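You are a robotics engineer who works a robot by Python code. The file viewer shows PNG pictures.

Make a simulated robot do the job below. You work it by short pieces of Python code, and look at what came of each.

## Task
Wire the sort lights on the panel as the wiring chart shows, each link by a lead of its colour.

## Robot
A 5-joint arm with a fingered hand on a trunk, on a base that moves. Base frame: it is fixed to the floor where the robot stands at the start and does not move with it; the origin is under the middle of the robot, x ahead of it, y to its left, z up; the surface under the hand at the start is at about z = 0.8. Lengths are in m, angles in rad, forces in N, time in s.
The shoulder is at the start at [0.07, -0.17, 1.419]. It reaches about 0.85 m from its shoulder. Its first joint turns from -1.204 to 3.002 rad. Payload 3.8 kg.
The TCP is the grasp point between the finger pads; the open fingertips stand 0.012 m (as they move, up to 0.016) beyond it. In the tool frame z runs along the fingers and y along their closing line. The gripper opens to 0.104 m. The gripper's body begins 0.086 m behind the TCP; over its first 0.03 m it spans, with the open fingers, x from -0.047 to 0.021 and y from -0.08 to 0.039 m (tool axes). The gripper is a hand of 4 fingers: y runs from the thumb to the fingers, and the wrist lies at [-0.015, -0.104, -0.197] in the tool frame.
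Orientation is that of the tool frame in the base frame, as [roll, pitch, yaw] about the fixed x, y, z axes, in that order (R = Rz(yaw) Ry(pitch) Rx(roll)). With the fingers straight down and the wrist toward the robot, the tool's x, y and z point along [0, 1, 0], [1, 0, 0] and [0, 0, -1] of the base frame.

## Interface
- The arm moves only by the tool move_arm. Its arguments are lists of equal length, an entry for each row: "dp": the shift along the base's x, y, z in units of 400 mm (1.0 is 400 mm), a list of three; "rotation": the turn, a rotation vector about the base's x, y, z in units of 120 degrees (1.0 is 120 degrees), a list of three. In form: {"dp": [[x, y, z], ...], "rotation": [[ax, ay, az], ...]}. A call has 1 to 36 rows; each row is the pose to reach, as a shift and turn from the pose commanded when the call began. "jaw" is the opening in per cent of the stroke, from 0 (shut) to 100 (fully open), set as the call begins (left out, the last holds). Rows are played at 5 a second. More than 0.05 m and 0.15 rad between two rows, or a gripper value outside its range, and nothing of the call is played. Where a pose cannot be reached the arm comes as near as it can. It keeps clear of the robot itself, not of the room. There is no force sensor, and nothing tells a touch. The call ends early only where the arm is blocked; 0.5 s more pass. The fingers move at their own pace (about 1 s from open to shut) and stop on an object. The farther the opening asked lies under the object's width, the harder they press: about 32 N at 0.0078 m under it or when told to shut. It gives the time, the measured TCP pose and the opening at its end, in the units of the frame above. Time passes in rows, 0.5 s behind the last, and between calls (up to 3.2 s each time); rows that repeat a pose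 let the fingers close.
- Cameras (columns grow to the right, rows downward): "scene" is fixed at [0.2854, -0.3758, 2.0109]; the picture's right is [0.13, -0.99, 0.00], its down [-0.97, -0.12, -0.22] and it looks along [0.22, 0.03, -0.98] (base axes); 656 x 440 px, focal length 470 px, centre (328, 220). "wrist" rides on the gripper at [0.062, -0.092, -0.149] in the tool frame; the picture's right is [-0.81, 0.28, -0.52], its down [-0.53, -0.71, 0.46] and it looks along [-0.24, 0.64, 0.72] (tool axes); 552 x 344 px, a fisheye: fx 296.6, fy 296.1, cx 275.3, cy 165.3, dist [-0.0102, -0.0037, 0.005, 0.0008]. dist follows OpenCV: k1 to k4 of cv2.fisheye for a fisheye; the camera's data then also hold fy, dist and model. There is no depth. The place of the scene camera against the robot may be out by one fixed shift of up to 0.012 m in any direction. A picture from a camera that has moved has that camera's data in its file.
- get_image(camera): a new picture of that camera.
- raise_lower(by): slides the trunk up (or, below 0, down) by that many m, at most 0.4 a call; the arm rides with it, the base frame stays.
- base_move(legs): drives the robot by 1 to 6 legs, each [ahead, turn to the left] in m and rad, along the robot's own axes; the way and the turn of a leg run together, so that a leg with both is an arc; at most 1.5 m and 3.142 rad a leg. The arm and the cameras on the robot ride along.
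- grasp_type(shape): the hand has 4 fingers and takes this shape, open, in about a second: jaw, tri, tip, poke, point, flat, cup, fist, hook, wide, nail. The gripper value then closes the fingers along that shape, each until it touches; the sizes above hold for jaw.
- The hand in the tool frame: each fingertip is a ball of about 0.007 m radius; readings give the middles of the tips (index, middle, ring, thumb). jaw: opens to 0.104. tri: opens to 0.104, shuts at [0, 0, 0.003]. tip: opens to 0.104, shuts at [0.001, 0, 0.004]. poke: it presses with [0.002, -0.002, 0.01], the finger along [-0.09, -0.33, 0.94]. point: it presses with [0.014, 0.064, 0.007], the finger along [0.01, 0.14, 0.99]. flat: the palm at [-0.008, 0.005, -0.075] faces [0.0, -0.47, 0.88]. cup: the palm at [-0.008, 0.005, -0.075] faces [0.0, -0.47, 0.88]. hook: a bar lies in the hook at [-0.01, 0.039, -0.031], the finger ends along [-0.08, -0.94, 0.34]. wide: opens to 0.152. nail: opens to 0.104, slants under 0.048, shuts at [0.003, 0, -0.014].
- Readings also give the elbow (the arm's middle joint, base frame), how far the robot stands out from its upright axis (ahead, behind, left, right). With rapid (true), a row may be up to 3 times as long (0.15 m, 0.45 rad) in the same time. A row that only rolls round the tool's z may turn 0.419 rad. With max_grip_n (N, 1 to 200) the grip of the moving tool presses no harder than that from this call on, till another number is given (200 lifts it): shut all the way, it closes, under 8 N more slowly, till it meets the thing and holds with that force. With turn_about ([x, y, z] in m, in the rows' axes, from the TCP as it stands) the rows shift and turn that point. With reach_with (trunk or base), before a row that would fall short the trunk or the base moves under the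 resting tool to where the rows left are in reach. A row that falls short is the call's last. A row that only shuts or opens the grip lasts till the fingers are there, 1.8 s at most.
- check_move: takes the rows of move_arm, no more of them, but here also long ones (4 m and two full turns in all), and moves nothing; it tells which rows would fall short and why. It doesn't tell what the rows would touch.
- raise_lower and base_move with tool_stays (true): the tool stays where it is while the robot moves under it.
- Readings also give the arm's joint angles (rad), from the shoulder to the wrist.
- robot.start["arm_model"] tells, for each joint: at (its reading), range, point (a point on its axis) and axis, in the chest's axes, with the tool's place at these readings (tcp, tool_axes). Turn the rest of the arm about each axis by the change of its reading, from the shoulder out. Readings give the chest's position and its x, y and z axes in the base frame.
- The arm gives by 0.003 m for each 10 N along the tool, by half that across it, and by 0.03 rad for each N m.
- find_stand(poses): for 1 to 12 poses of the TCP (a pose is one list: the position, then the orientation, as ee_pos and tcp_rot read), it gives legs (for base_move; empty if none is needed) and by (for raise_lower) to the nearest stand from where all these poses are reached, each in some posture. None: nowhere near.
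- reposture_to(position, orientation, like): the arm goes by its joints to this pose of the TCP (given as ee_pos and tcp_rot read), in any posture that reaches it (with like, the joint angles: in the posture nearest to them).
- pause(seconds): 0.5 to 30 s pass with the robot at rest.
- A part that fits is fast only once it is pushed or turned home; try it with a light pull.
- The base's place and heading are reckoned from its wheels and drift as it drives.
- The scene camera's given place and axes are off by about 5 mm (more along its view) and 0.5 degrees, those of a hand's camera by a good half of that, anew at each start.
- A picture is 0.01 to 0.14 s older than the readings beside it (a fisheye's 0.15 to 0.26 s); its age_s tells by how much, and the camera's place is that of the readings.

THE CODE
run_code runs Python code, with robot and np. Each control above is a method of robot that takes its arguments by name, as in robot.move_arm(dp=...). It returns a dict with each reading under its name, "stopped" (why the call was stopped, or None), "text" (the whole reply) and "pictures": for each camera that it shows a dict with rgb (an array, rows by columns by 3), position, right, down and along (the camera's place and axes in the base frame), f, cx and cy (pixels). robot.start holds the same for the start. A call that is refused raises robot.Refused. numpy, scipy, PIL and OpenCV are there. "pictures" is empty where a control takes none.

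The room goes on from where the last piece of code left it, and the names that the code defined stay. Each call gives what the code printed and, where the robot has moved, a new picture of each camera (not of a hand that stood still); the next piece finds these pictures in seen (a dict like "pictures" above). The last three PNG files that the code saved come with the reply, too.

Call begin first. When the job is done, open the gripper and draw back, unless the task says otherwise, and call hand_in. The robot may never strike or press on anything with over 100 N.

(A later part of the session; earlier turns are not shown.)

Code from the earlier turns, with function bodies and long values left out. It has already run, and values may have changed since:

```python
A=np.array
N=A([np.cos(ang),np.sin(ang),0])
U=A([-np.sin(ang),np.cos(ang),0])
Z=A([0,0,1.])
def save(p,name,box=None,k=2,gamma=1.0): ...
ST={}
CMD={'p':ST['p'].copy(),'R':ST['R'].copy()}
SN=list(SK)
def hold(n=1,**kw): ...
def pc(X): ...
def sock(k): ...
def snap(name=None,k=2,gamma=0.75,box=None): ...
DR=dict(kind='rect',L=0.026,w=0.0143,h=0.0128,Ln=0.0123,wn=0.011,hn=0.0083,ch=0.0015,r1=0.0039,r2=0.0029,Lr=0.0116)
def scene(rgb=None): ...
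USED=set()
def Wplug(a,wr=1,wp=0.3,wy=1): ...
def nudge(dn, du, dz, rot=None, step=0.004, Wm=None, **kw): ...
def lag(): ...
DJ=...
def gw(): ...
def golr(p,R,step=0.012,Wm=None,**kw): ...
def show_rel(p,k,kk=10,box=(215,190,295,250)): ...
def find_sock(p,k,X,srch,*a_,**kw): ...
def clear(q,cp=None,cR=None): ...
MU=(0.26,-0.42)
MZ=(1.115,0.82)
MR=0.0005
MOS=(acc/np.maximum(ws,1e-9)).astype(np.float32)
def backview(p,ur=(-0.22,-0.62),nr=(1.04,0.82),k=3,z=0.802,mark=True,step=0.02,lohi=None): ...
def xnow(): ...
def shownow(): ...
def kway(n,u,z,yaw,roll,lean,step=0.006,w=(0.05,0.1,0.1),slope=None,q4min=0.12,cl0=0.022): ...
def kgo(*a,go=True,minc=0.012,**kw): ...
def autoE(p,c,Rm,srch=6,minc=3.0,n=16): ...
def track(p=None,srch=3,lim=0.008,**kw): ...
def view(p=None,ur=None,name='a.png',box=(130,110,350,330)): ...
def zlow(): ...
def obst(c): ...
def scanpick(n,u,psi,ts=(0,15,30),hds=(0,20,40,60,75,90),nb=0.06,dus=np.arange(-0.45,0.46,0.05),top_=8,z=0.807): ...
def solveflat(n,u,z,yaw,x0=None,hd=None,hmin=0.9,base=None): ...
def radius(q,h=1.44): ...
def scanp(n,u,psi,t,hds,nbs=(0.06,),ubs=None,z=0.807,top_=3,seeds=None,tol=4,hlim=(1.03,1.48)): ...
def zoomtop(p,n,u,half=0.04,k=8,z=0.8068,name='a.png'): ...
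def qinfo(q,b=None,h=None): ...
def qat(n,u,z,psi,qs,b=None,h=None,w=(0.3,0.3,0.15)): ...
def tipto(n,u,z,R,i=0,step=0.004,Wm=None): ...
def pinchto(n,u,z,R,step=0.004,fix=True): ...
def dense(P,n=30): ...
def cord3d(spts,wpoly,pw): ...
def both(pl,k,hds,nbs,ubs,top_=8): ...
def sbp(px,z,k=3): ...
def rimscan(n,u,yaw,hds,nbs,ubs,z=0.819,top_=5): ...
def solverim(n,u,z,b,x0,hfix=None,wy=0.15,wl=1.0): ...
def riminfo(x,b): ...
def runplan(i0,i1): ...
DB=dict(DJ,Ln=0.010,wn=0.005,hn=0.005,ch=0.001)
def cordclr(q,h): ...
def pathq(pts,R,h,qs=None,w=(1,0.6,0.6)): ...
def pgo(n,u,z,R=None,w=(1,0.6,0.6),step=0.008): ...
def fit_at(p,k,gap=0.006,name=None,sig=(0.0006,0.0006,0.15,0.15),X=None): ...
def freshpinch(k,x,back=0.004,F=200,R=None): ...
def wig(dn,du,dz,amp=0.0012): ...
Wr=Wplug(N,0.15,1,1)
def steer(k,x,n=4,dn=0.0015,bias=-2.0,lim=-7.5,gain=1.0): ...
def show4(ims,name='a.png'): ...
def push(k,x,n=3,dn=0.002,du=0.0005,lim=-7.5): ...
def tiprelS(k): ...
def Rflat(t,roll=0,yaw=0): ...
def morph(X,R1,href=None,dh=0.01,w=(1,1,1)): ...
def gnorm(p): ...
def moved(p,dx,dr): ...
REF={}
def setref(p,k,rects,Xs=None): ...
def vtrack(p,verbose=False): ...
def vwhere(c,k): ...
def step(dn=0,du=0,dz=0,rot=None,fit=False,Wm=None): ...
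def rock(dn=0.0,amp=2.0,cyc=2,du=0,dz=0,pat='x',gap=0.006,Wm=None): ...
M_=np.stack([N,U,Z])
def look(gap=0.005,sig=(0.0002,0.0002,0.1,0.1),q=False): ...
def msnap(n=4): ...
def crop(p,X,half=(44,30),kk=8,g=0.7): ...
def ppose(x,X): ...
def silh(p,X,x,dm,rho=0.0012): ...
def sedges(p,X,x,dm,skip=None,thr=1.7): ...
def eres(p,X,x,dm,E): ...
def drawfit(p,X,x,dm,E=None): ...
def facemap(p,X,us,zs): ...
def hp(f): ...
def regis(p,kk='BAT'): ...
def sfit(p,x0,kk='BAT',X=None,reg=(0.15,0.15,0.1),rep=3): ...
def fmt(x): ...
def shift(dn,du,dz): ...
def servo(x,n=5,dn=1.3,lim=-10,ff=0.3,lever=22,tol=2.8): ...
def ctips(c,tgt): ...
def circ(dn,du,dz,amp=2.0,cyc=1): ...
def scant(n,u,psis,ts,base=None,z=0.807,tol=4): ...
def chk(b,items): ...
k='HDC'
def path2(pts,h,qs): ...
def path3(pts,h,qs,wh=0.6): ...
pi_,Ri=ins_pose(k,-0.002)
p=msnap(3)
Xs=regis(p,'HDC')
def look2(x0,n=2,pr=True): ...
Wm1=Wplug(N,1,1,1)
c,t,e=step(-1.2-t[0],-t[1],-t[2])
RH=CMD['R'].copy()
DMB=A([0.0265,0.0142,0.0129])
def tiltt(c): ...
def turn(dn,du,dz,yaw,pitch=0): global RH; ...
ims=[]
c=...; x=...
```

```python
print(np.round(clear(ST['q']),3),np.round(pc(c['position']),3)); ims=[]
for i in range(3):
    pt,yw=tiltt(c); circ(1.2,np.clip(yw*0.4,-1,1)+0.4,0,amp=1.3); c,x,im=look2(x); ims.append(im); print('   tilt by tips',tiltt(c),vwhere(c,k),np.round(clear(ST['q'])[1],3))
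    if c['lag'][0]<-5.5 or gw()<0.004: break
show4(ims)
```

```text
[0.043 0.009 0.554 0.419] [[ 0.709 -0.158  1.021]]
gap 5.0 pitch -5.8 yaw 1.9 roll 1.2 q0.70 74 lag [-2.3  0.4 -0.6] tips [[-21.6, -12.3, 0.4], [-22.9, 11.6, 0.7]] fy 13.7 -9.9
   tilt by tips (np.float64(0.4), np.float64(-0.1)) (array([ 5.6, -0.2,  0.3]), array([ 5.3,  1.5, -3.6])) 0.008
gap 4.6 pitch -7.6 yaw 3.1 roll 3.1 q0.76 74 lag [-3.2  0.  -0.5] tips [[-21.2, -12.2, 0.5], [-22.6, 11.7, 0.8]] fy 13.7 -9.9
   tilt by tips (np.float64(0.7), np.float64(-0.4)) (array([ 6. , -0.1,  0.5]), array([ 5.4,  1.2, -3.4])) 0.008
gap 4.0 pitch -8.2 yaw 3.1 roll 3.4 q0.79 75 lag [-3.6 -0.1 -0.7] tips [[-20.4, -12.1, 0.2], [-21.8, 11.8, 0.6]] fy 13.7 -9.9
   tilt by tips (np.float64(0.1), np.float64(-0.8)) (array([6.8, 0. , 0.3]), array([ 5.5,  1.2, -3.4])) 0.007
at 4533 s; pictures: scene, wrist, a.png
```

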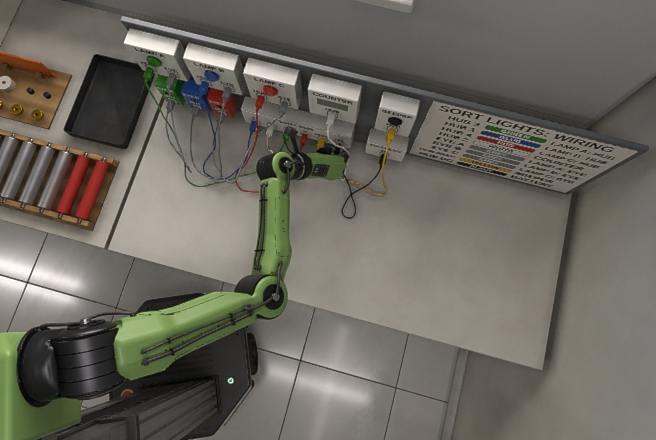

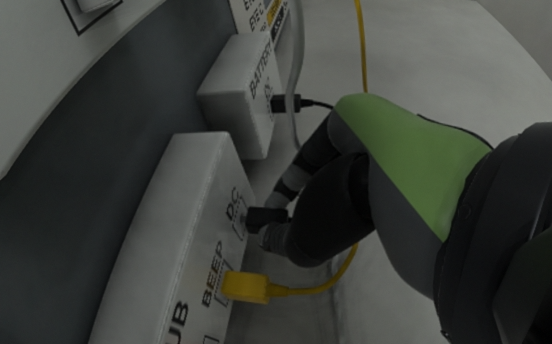

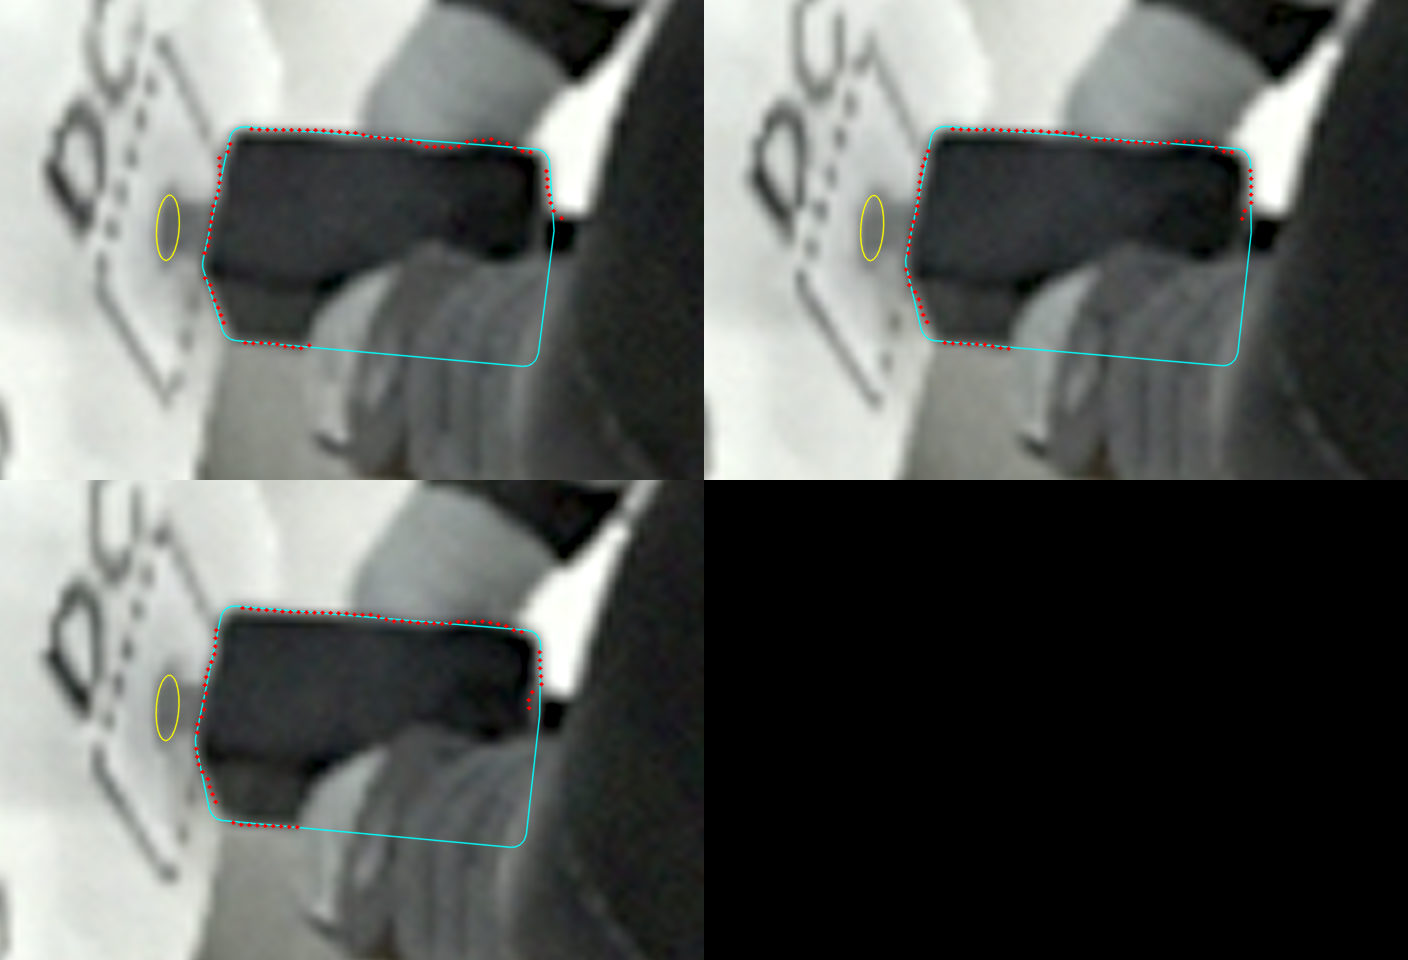

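```python
ims=[]
for i in range(5):
    pt,yw=tiltt(c); circ(1.3,np.clip(yw*0.4,-1,1)+0.2,0,amp=1.3); x[0]=max(0,x[0]-0.0007); c,x,im=look2(x); ims.append(im); print('   tilt by tips',tiltt(c),vwhere(c,k))
    if c['lag'][0]<-6.5 or gw()<0.004 or x[0]<0.0004 or c['tips'][:,0].max()>-11: break
show4(ims)
```

```text
gap 2.5 pitch -1.7 yaw -1.0 roll 2.0 q0.67 72 lag [-2.8  0.2 -0.3] tips [[-18.2, -12.0, 0.4], [-19.7, 12.0, 0.9]] fy 13.7 -9.9
   tilt by tips (np.float64(0.8), np.float64(-1.2)) (array([8.9, 0.2, 0.5]), array([ 5.6,  1.4, -3.3]))
gap 2.0 pitch 4.0 yaw -4.5 roll 1.0 q0.66 76 lag [-3.   0.2 -0.7] tips [[-17.1, -12.2, 0.1], [-18.7, 11.7, 0.5]] fy 13.7 -9.9
   tilt by tips (np.float64(-0.3), np.float64(-0.4)) (array([10. ,  0. ,  0.2]), array([ 5.7,  1.4, -3.2]))
gap 0.8 pitch -1.4 yaw -0.6 roll 1.7 q0.78 76 lag [-3.4  0.6  0.4] tips [[-16.3, -11.8, 1.1], [-17.7, 12.2, 1.5]] fy 13.7 -9.9
   tilt by tips (np.float64(3.0), np.float64(-2.0)) (array([10.9,  0.4,  1.2]), array([ 5.7,  1.5, -3.3]))
gap 0.5 pitch -1.6 yaw 0.9 roll 0.8 q0.81 75 lag [-4.   1.1  0.6] tips [[-15.4, -12.1, 1.0], [-17.1, 11.8, 1.5]] fy 13.7 -9.9
   tilt by tips (np.float64(2.9), np.float64(-1.0)) (array([11.6,  0.5,  1.5]), array([ 5.8,  1.4, -2.9]))
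gap 0.4 pitch -1.4 yaw 1.6 roll 1.6 q0.79 76 lag [-5.   1.3  1.6] tips [[-15.1, -11.6, 1.3], [-18.0, 10.9, 2.0]] fy 13.6 -8.5
   tilt by tips (np.float64(4.4), np.float64(-0.3)) (array([11.9,  0.5,  2.6]), array([ 5.8,  1.4, -3. ]))
at 4545 s; pictures: scene, wrist, a.png
```

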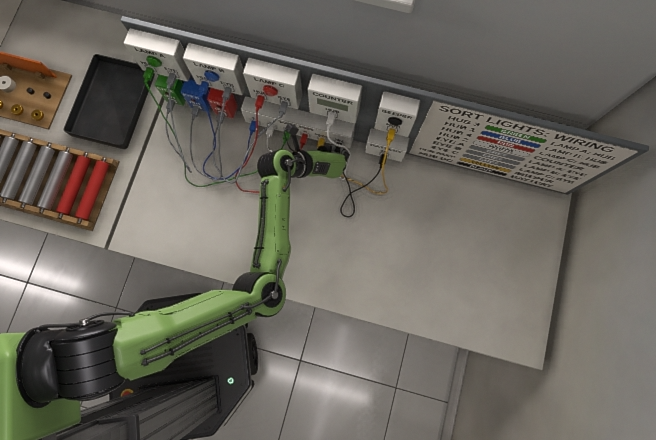

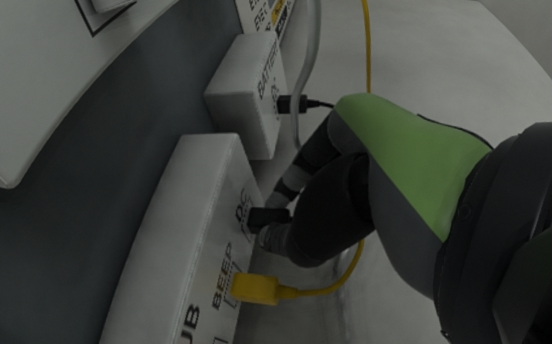

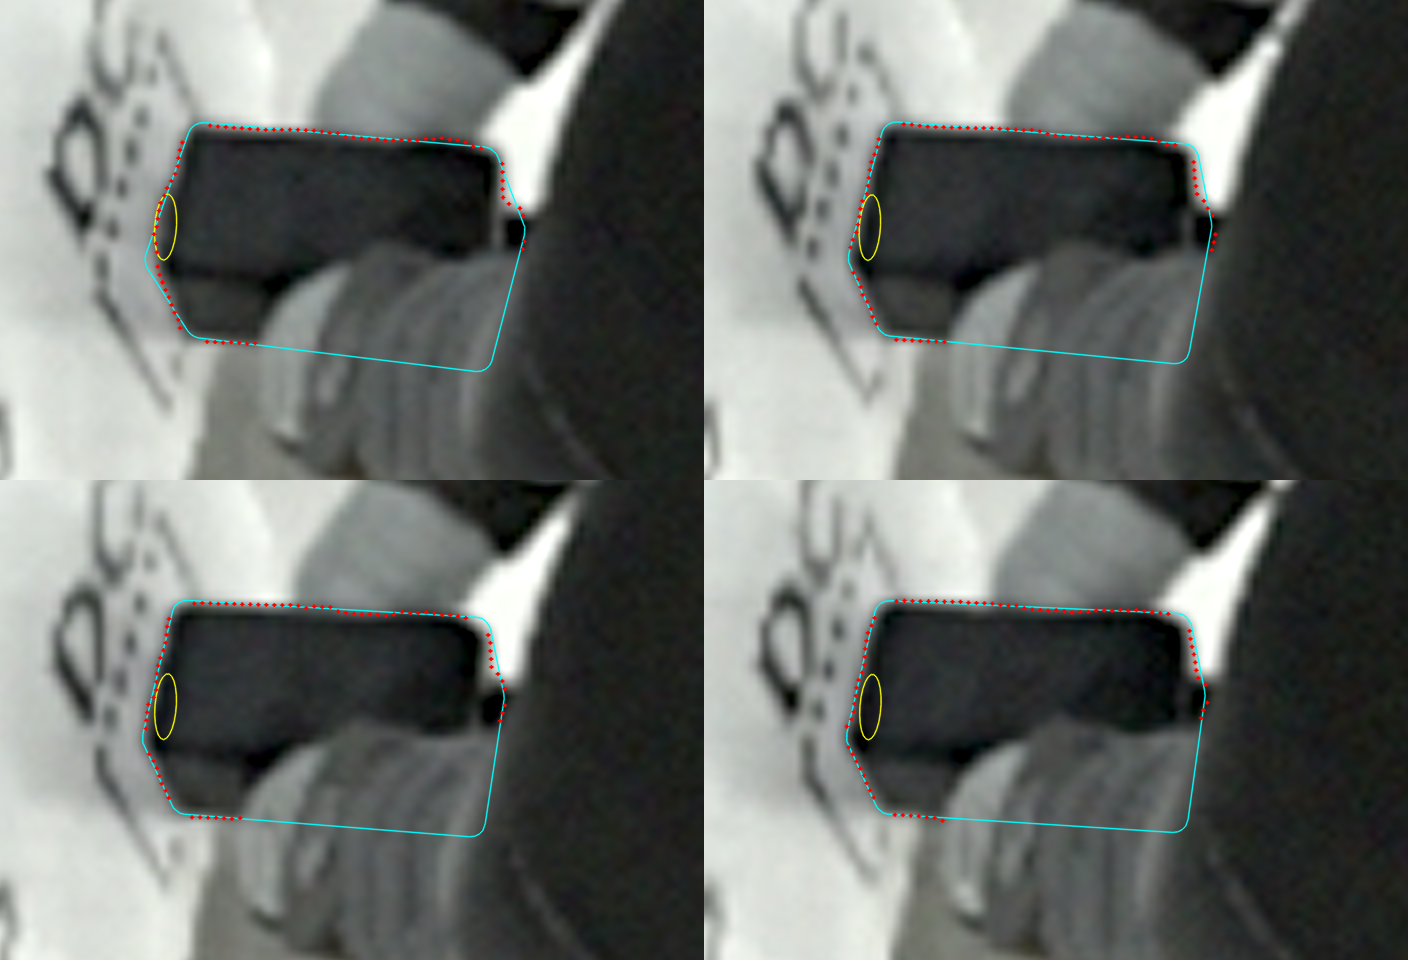

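```python
shift(-4,0,0); hold(4,jaw=27); x=A([0,0,0,0.03]); c,x,im=look2(x,3); ims=[im]
p1=CMD['p']-0.022*N+0.001*Z; golr(p1,Ri,step=0.006,Wm=Wm1); RH=Ri.copy(); hold(1); c,x,im=look2(x,4); ims.append(im); show4(ims)
```

```text
gap 0.6 pitch 0.7 yaw -1.3 roll 3.9 q0.83 96 lag [0.6 2.1 0.5] tips [[-13.7, -19.5, -1.3], [-11.3, 24.7, 5.1]] fy 22.5 -22.0
gap 0.5 pitch 0.7 yaw -1.9 roll 2.7 q0.80 102 lag [ 1.6  1.6 -1.1] tips [[-33.7, -18.5, 0.8], [-33.8, 24.3, 3.7]] fy 20.8 -22.0
at 4548 s; pictures: scene, wrist, a.png
```

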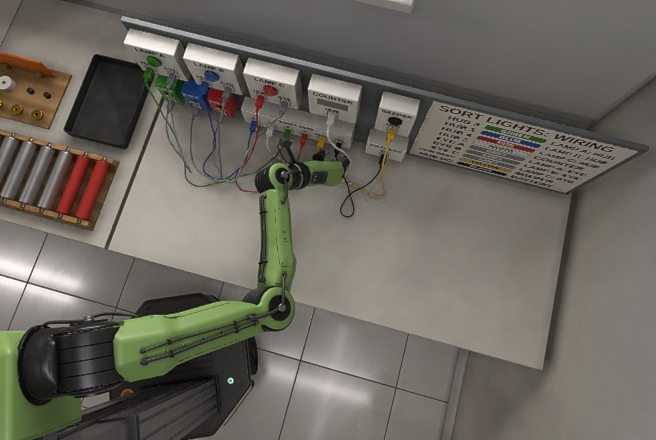

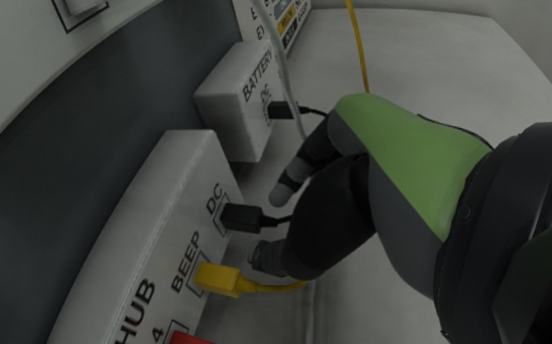

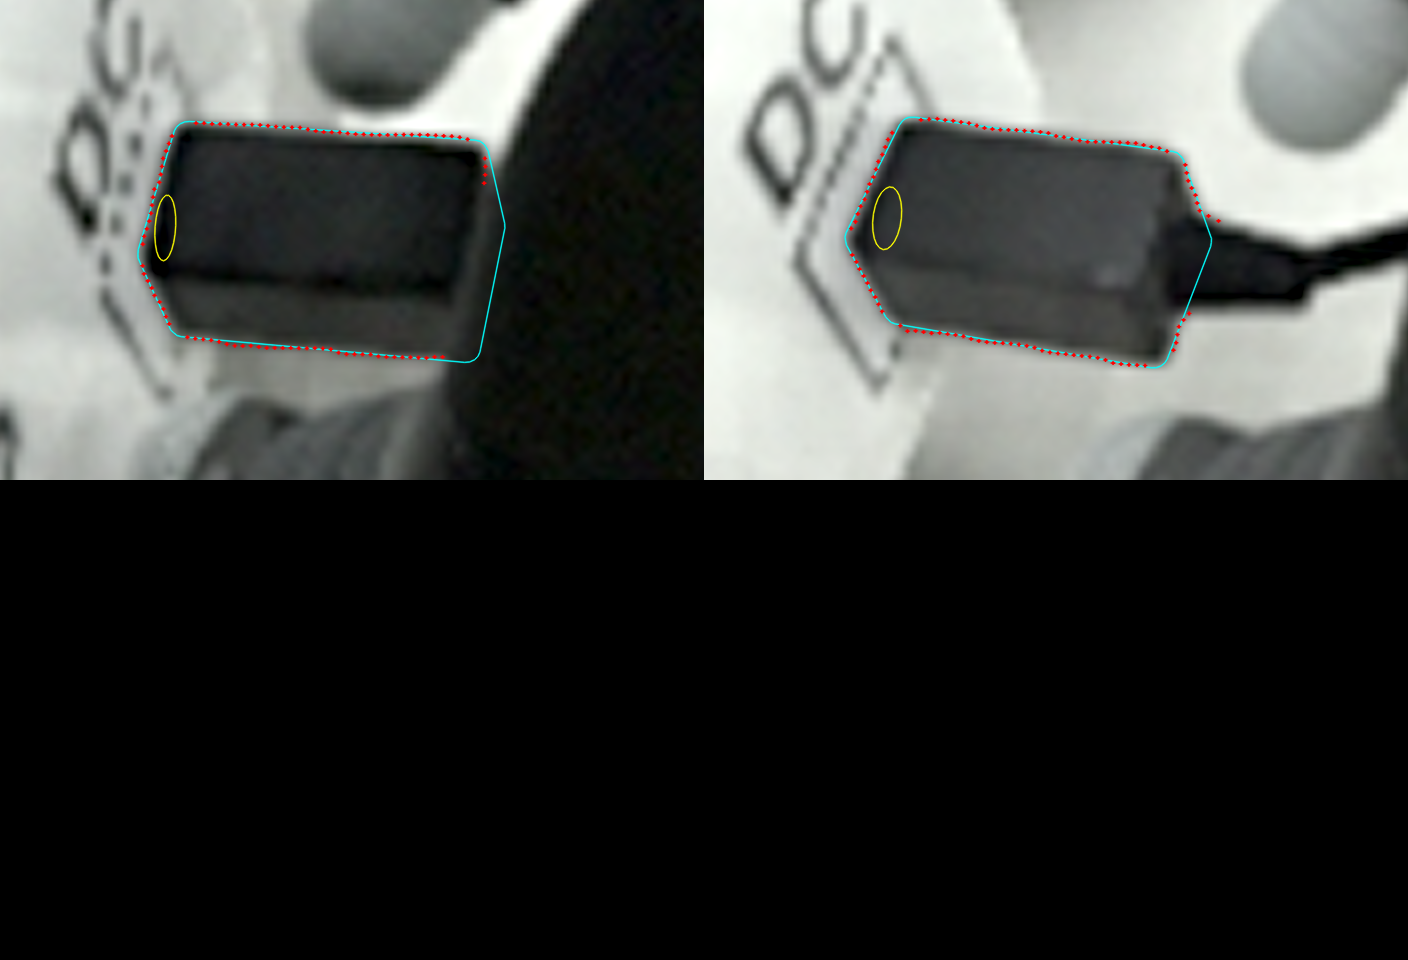

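```python
ctips(c,[-35,0.3,0.3]); c,x,im=look2(x); hold(5,jaw=0,max_grip_n=6); c,x,im=look2(x); ims=[]
for i in range(6):
    m=c['tips'].mean(0); du=float(np.clip(-m[1]*0.6,-1,1)); dz=float(np.clip(-m[2]*0.4,-0.6,0.6))
    (shift if i<2 else lambda *a_:circ(*a_,amp=1.2))(1.7,du,dz); c,x,im=look2(x); ims.append(im)
    if c['lag'][0]<-5.5: break
show4(ims)
```

```text
gap 0.5 pitch 0.9 yaw -1.9 roll 2.4 q0.88 104 lag [ 1.   2.2 -1.1] tips [[-35.3, -20.1, -1.1], [-35.6, 22.3, 1.8]] fy 20.4 -22.0
gap 0.5 pitch 1.6 yaw -3.0 roll 2.6 q0.82 100 lag [ 0.8  1.9 -1.1] tips [[-35.0, -7.5, 0.1], [-36.1, 9.7, 0.5]] fy 7.5 -9.6
gap 0.5 pitch 1.2 yaw -2.9 roll 2.3 q0.83 103 lag [-0.7  2.5 -1. ] tips [[-34.8, -7.6, 0.0], [-35.9, 9.6, 0.5]] fy 7.5 -9.6
gap 0.5 pitch 1.7 yaw -2.3 roll 3.1 q0.84 104 lag [-1.8  2.3 -0.9] tips [[-34.3, -8.4, 0.0], [-35.7, 8.7, -0.7]] fy 7.5 -9.5
gap 0.6 pitch 1.4 yaw -2.5 roll 2.1 q0.78 101 lag [-2.4  2.3 -1.3] tips [[-33.1, -8.5, -0.3], [-34.5, 8.5, -0.9]] fy 7.5 -9.5
gap 0.5 pitch 0.7 yaw -1.5 roll 1.4 q0.76 99 lag [-2.9  1.9 -1.3] tips [[-31.9, -8.9, 0.1], [-34.4, 8.8, -0.7]] fy 7.5 -10.1
gap 0.6 pitch 0.6 yaw -1.6 roll 1.0 q0.79 100 lag [-4.   2.  -1.5] tips [[-31.3, -8.8, -0.0], [-33.8, 8.9, -0.8]] fy 7.5 -10.1
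gap 0.6 pitch 1.5 yaw -1.6 roll 0.7 q0.79 97 lag [-5.2  2.  -1.4] tips [[-30.9, -8.8, 0.2], [-33.3, 8.9, -0.6]] fy 7.5 -10.1
at 4562 s; pictures: scene, wrist, a.png
```

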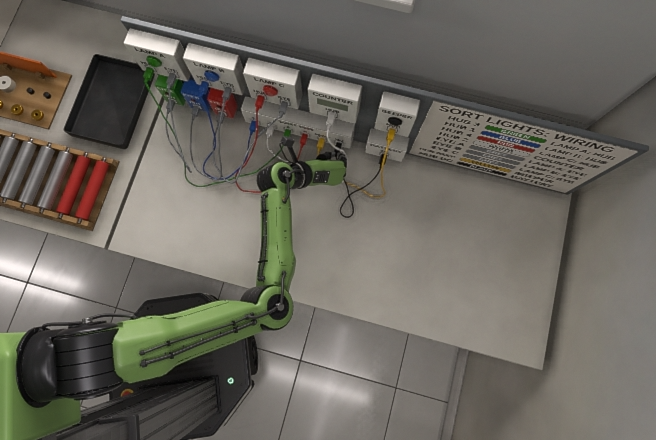

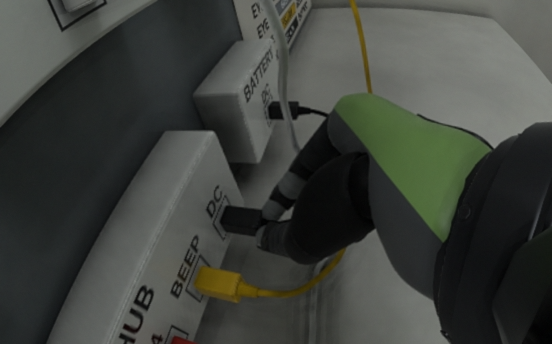

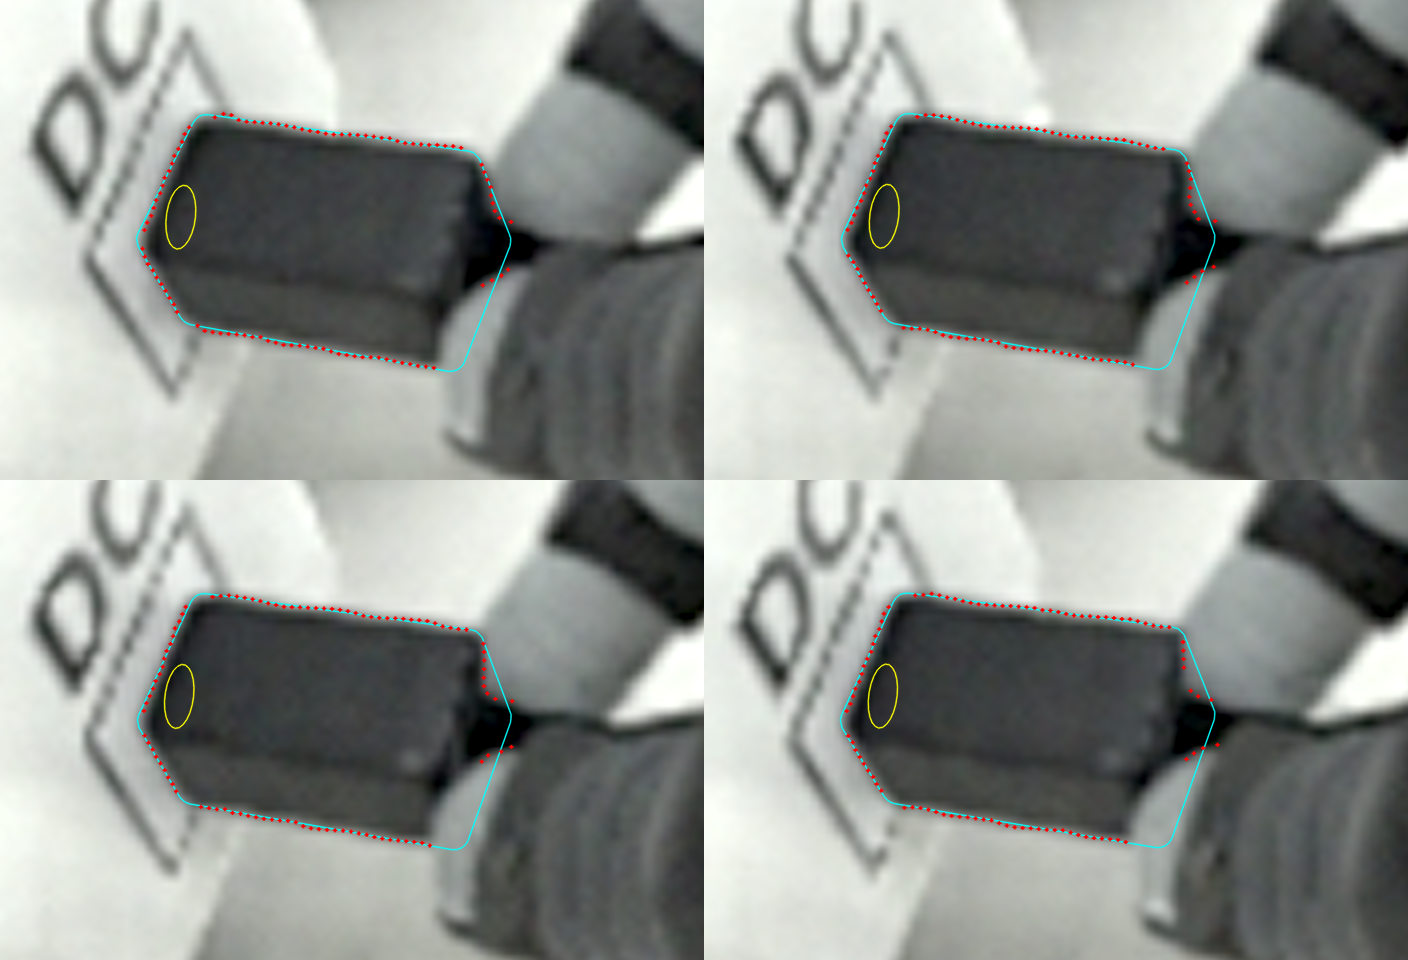

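```python
shift(-5.5,0,0); c,x,im=look2(x); ims=[]
hold(2,jaw=0,max_grip_n=3); shift(-2,0,0); c,x,im=look2(x); shift(-1.2,-0.3,0); c,x,im=look2(x); ims.append(im)
hold(4,jaw=27); c,x,im=look2(x,3); ims.append(im)
p1=CMD['p']-0.035*N+0.008*Z; golr(p1,RH,step=0.006,Wm=Wm1); hold(1); c,x,im=look2(x,4); ims.append(im); print(np.round(M_@(c['position']-sock(k))*1e3)); show4(ims)
```

```text
gap 0.4 pitch 1.5 yaw -1.4 roll 1.2 q0.81 96 lag [-0.1  2.  -0.9] tips [[-31.2, -8.8, 0.7], [-32.7, 9.1, 1.0]] fy 7.5 -10.3
gap 0.4 pitch 0.4 yaw -1.3 roll 1.6 q0.77 99 lag [ 0.7  1.9 -0.8] tips [[-31.9, -7.8, -0.3], [-34.6, 9.9, 1.1]] fy 6.4 -11.2
gap 0.5 pitch 1.9 yaw -2.4 roll 1.1 q0.77 99 lag [ 1.5  2.2 -0.8] tips [[-32.2, -7.8, -0.2], [-35.1, 9.9, 1.2]] fy 6.4 -11.2
gap 0.5 pitch 1.2 yaw -1.6 roll 0.8 q0.87 104 lag [ 1.4  1.8 -0.6] tips [[-33.6, -23.4, -0.4], [-33.4, 20.3, 1.1]] fy 21.7 -22.0
gap 0.2 pitch -0.1 yaw -0.9 roll 0.3 q0.93 91 lag [ 0.9  1.3 -0.8] tips [[-70.0, -23.5, 9.5], [-68.4, 19.5, 8.3]] fy 21.0 -22.0
[-129.   98.  160.]
at 4568 s; pictures: scene, wrist, a.png
```

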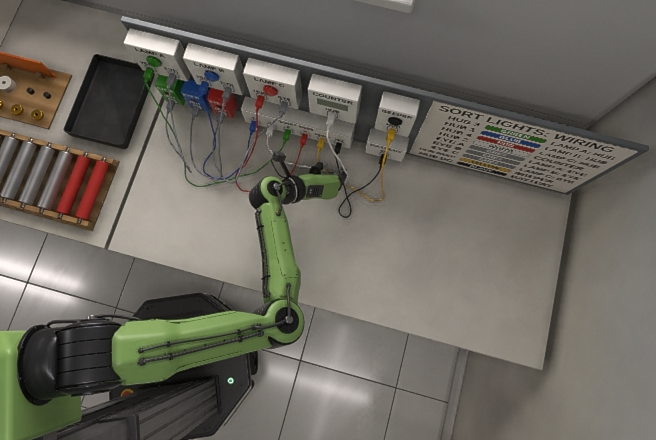

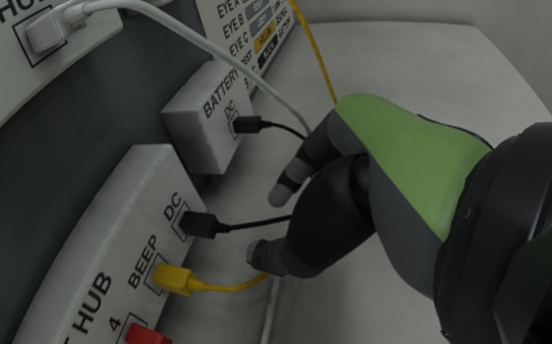

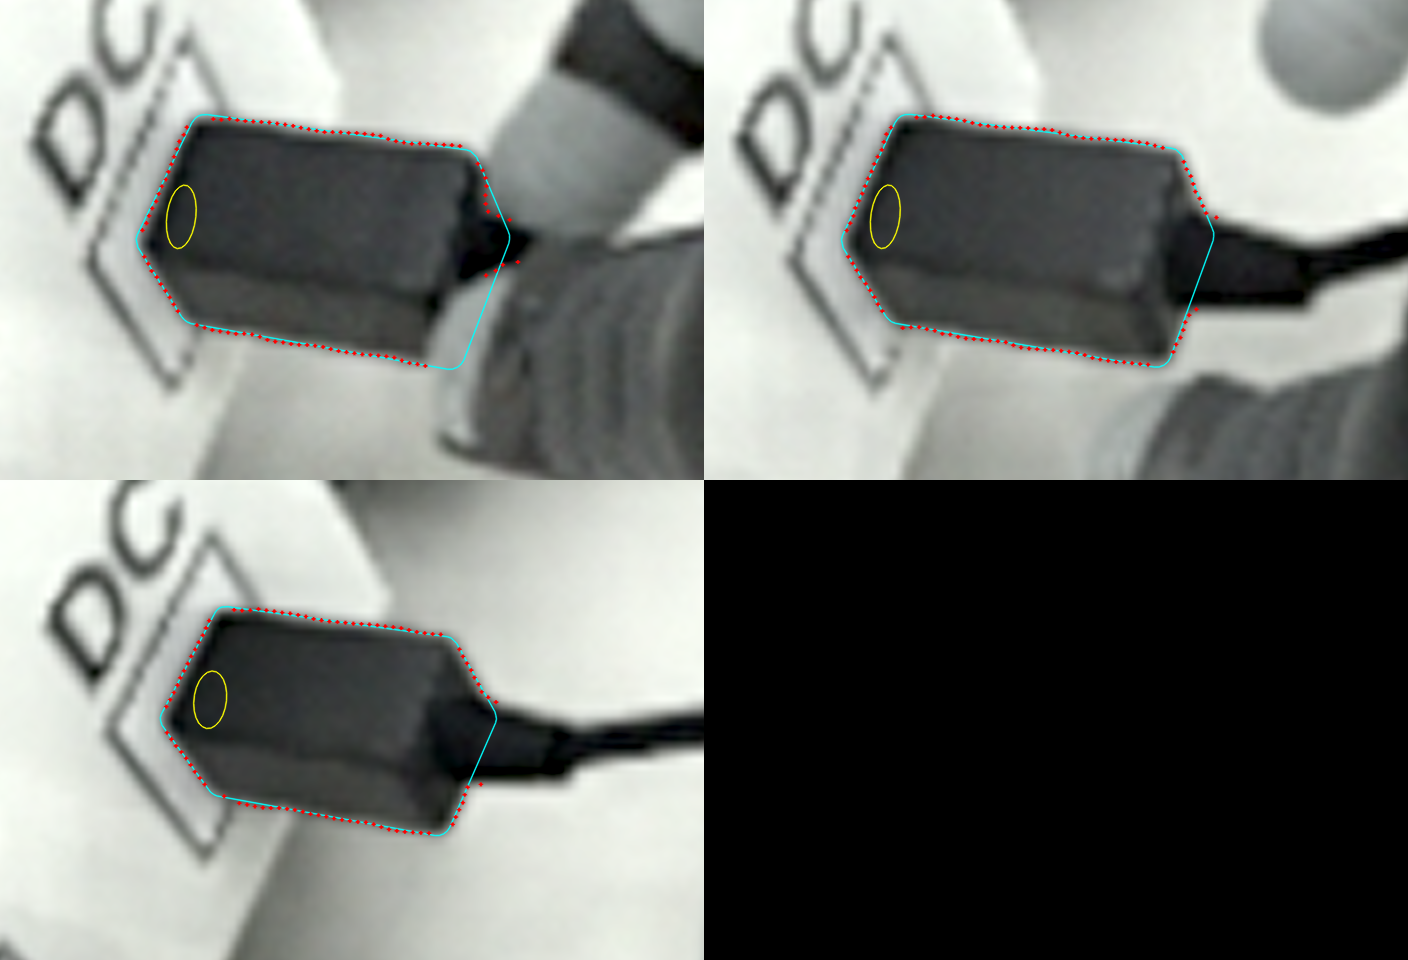

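```python
USED.add('HDC'); ims=[]; iw=[]
for pt in ((0.705,-0.245,0.885),(0.695,-0.215,0.892),(0.675,-0.187,0.897)):
    pgo(*pt); hold(1); ims.append(scene()['rgb'][90:270,250:430]); iw.append(snap()['rgb'])
print(pc(ST['p']),lag()); save(np.hstack(ims),'b.png',k=2.6); save(np.hstack(iw),'a.png',k=0.9)
```

```text
[[ 0.6738 -0.1854  0.897 ]] [ 1.2  1.5 -2.5]
at 4573 s; pictures: scene, wrist, b.png, a.png
```

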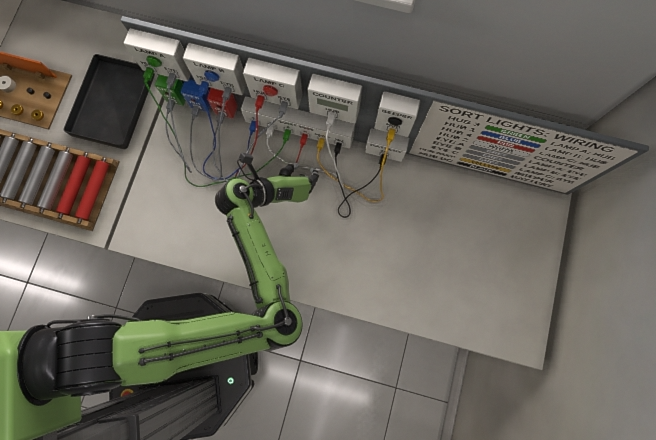

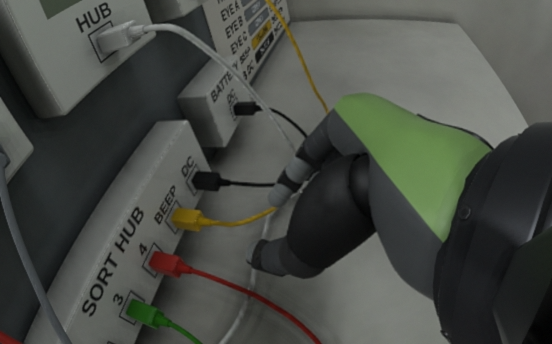

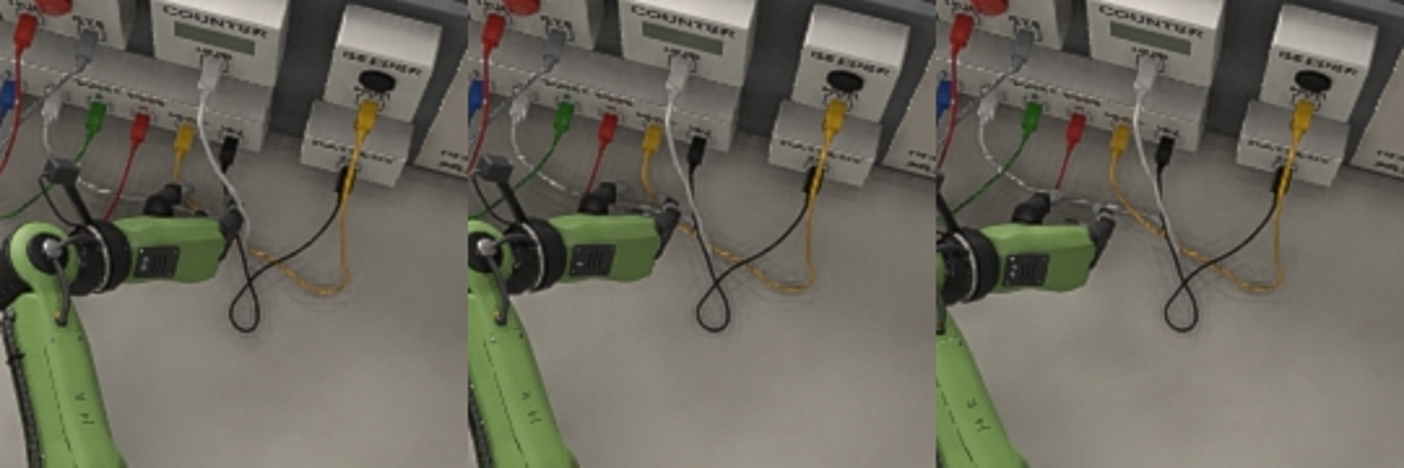

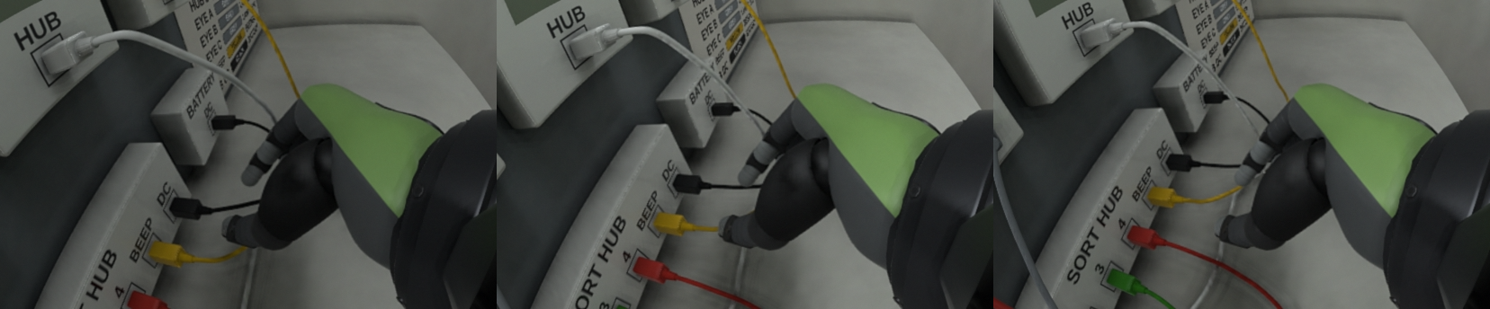

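```python
CK=[msnap(4)]
pgo(0.63,-0.18,0.905); hold(1); CK.append(msnap(4))
print({kk:np.round(pc(sock(kk))[0],3).tolist() for kk in SN}); print(USED)
save(CK[0]['rgb'],'a.png',k=2.5,gamma=0.7); save(CK[1]['rgb'],'b.png',k=2.5,gamma=0.7)
```

```text
{'LAh': [0.779, 0.21, 1.017], 'LAe': [0.779, 0.154, 1.017], 'LBh': [0.779, 0.075, 1.017], 'LBe': [0.779, 0.019, 1.017], 'LCh': [0.779, -0.06, 1.017], 'LCe': [0.779, -0.116, 1.017], 'CNT': [0.779, -0.227, 1.017], 'BEEP': [0.779, -0.368, 1.017], 'EA': [0.779, 0.212, 0.857], 'EB': [0.779, 0.142, 0.857], 'EC': [0.779, 0.072, 0.857], 'H1': [0.779, -0.018, 0.857], 'H2': [0.779, -0.064, 0.857], 'H3': [0.779, -0.11, 0.857], 'H4': [0.779, -0.156, 0.857], 'HB': [0.779, -0.202, 0.857], 'HDC': [0.779, -0.248, 0.857], 'BAT': [0.779, -0.368, 0.857]}
{'HB', 'BEEP', 'LAh', 'H4', 'H2', 'EA', 'LCe', 'EB', 'LCh', 'LBe', 'H3', 'BAT', 'HDC', 'LBh', 'H1', 'LAe', 'CNT', 'EC'}
at 4575 s; pictures: scene, wrist, a.png, b.png
```

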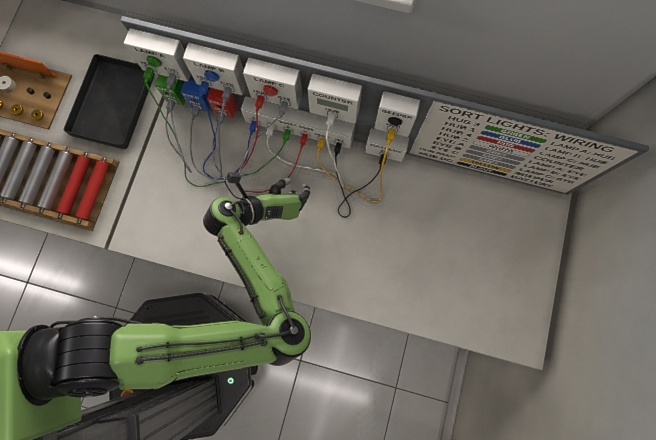

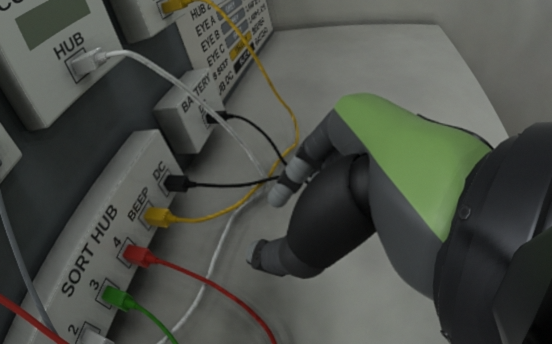

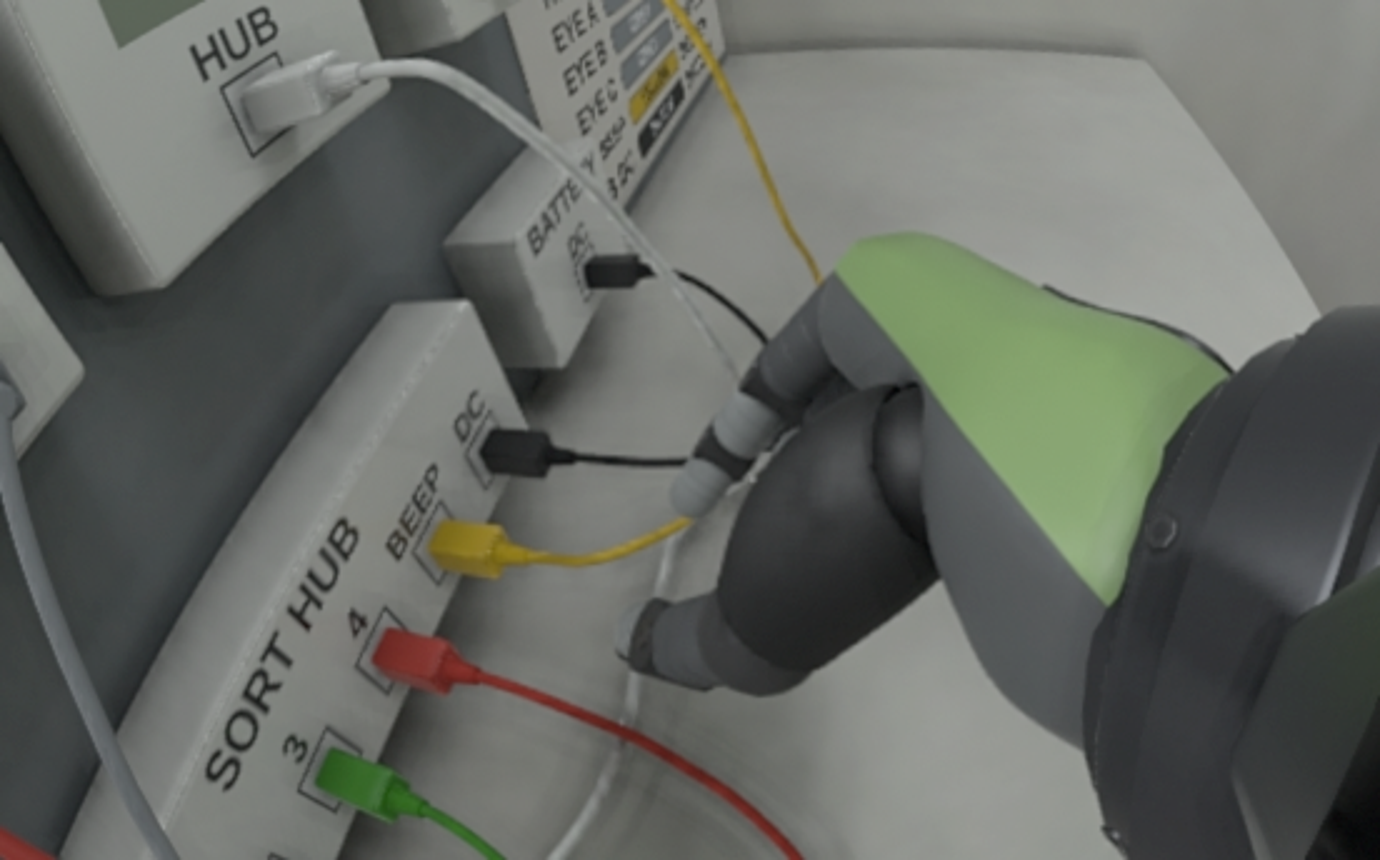

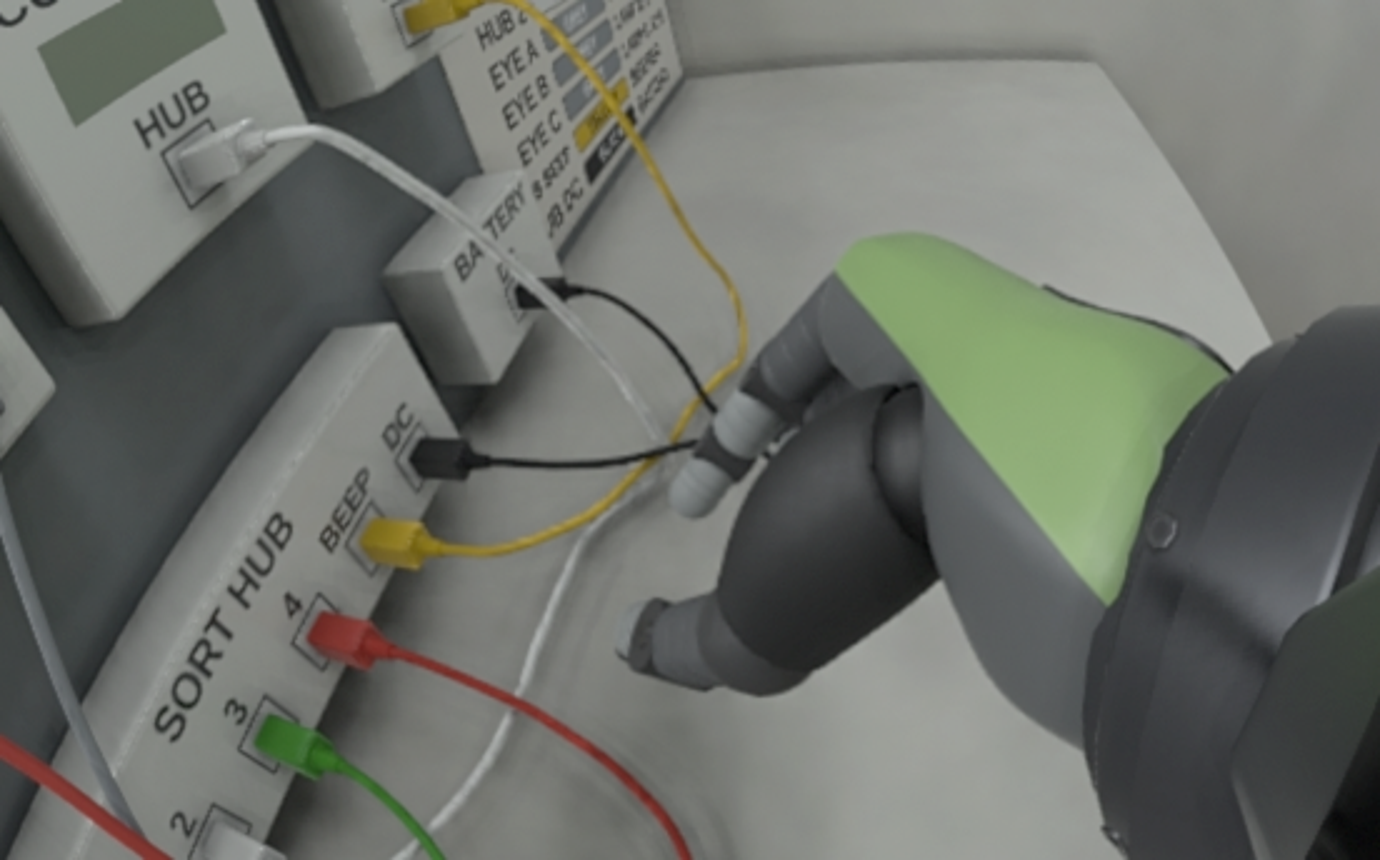

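```python
DK={kk:(DR if kk in('H1','H2','H3','H4','LAh','LBh','LCh','CNT') else DB if kk in('BAT','HDC') else DJ) for kk in SN}
print(MOS.shape,MU,MZ,MR)
save(np.repeat((np.clip(MOS/1.3,0,1)*255).astype(np.uint8)[:,:,None],3,2),'a.png',k=1)
```

```text
(591, 1360) (0.26, -0.42) (1.115, 0.82) 0.0005
at 4575 s; pictures: a.png
```

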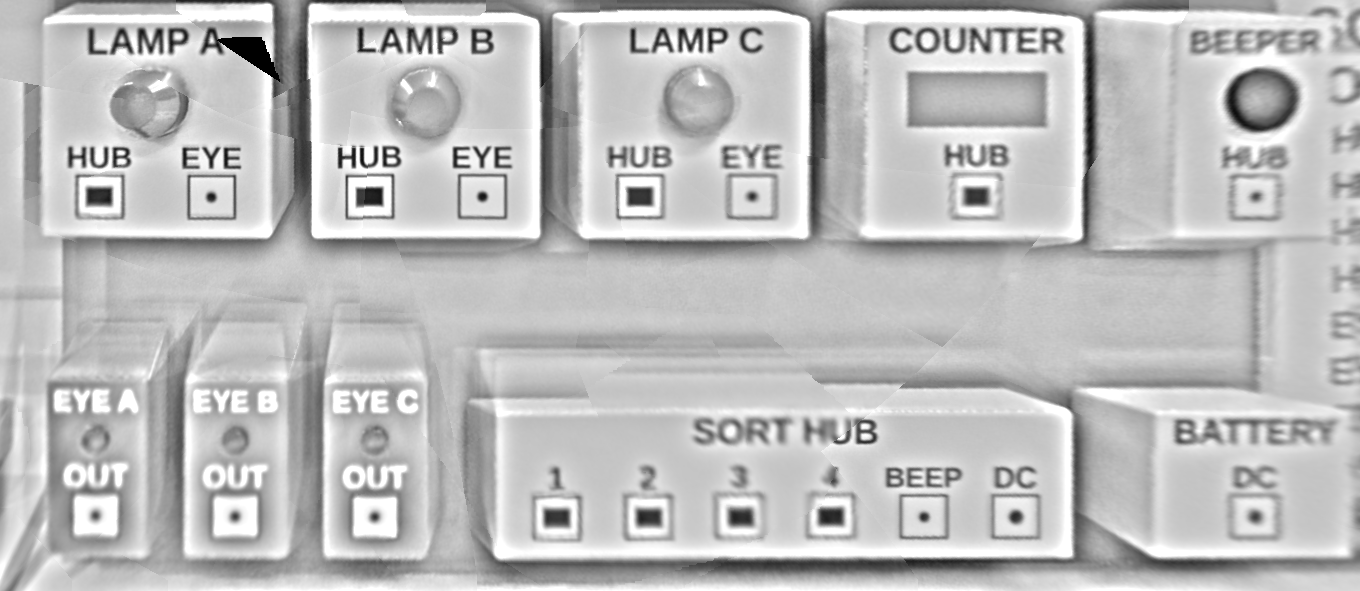

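```python
PT3=[(0.60,-0.18,0.93,0),(0.60,-0.16,0.96,0),(0.60,-0.08,0.96,5),(0.60,0.0,0.96,10),(0.60,0.08,0.96,18),(0.60,0.14,0.96,25),(0.61,0.14,1.05,25),(0.65,0.14,1.12,25),(0.66,0.04,1.12,15),(0.66,-0.08,1.12,5),(0.66,-0.2,1.12,0),(0.66,-0.34,1.12,-10)]
o4=path3(PT3,ST['cp'][2],ST['q'],wh=0.15)
```

```text
(0.6, -0.18, 0.93, 0) 1.287 [-0.41  1.05  2.1  -1.61  2.73] err [-0. -0. -0.] el/wr [[0.25, -0.27, 1.12], [0.45, -0.08, 1.07]] [0.12  0.174]
(0.6, -0.16, 0.96, 0) 1.296 [-0.34  1.02  2.17 -1.71  2.66] err [-0. -0. -0.] el/wr [[0.26, -0.26, 1.12], [0.45, -0.06, 1.1]] [0.15  0.174]
(0.6, -0.08, 0.96, 5) 1.218 [-0.08  0.89  2.38 -1.96  2.33] err [ 1. -0.  4.] el/wr [[0.29, -0.22, 1.0], [0.44, -0.0, 1.1]] [0.149 0.165]
(0.6, 0.0, 0.96, 10) 1.195 [ 0.08  0.69  2.46 -1.96  2.02] err [ 5.  0. 13.] el/wr [[0.31, -0.16, 0.94], [0.43, 0.03, 1.11]] [0.081 0.151]
(0.6, 0.08, 0.96, 18) 1.179 [ 0.23  0.44  2.46 -1.96  1.68] err [ 7.  1. 20.] el/wr [[0.32, -0.08, 0.89], [0.43, 0.06, 1.11]] [0.03  0.139]
(0.6, 0.14, 0.96, 25) 1.146 [ 0.35  0.28  2.46 -1.96  1.47] err [ 7. -2. 24.] el/wr [[0.34, -0.02, 0.85], [0.43, 0.08, 1.1]] [-0.012  0.132]
(0.61, 0.14, 1.05, 25) 1.217 [ 0.4   0.29  2.45 -1.96  1.48] err [ 6. -4. 23.] el/wr [[0.35, -0.01, 0.93], [0.44, 0.08, 1.18]] [0.063 0.121]
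(0.65, 0.14, 1.12, 25) 1.263 [ 0.53  0.3   2.32 -1.96  1.46] err [ 6. -4. 22.] el/wr [[0.39, -0.0, 1.0], [0.47, 0.09, 1.25]] [0.133 0.082]
(0.66, 0.04, 1.12, 15) 1.299 [ 0.38  0.56  2.31 -1.96  1.75] err [ 4. -2. 14.] el/wr [[0.37, -0.1, 1.04], [0.48, 0.05, 1.26]] [0.177 0.085]
(0.66, -0.08, 1.12, 5) 1.342 [ 0.17  0.83  2.21 -1.96  2.14] err [ 1. -0.  3.] el/wr [[0.34, -0.19, 1.12], [0.5, -0.0, 1.26]] [0.256 0.106]
(0.66, -0.2, 1.12, 0) 1.48 [-0.22  0.97  1.87 -1.49  2.55] err [-0. -0. -0.] el/wr [[0.28, -0.25, 1.29], [0.51, -0.09, 1.26]] [0.31  0.114]
(0.66, -0.34, 1.12, -10) 1.48 [-0.42  1.18  1.61 -1.28  2.95] err [-4. -9. -1.] el/wr [[0.28, -0.28, 1.35], [0.52, -0.2, 1.23]] [0.308 0.101]
at 4575 s; pictures: none, as the robot has not moved
```

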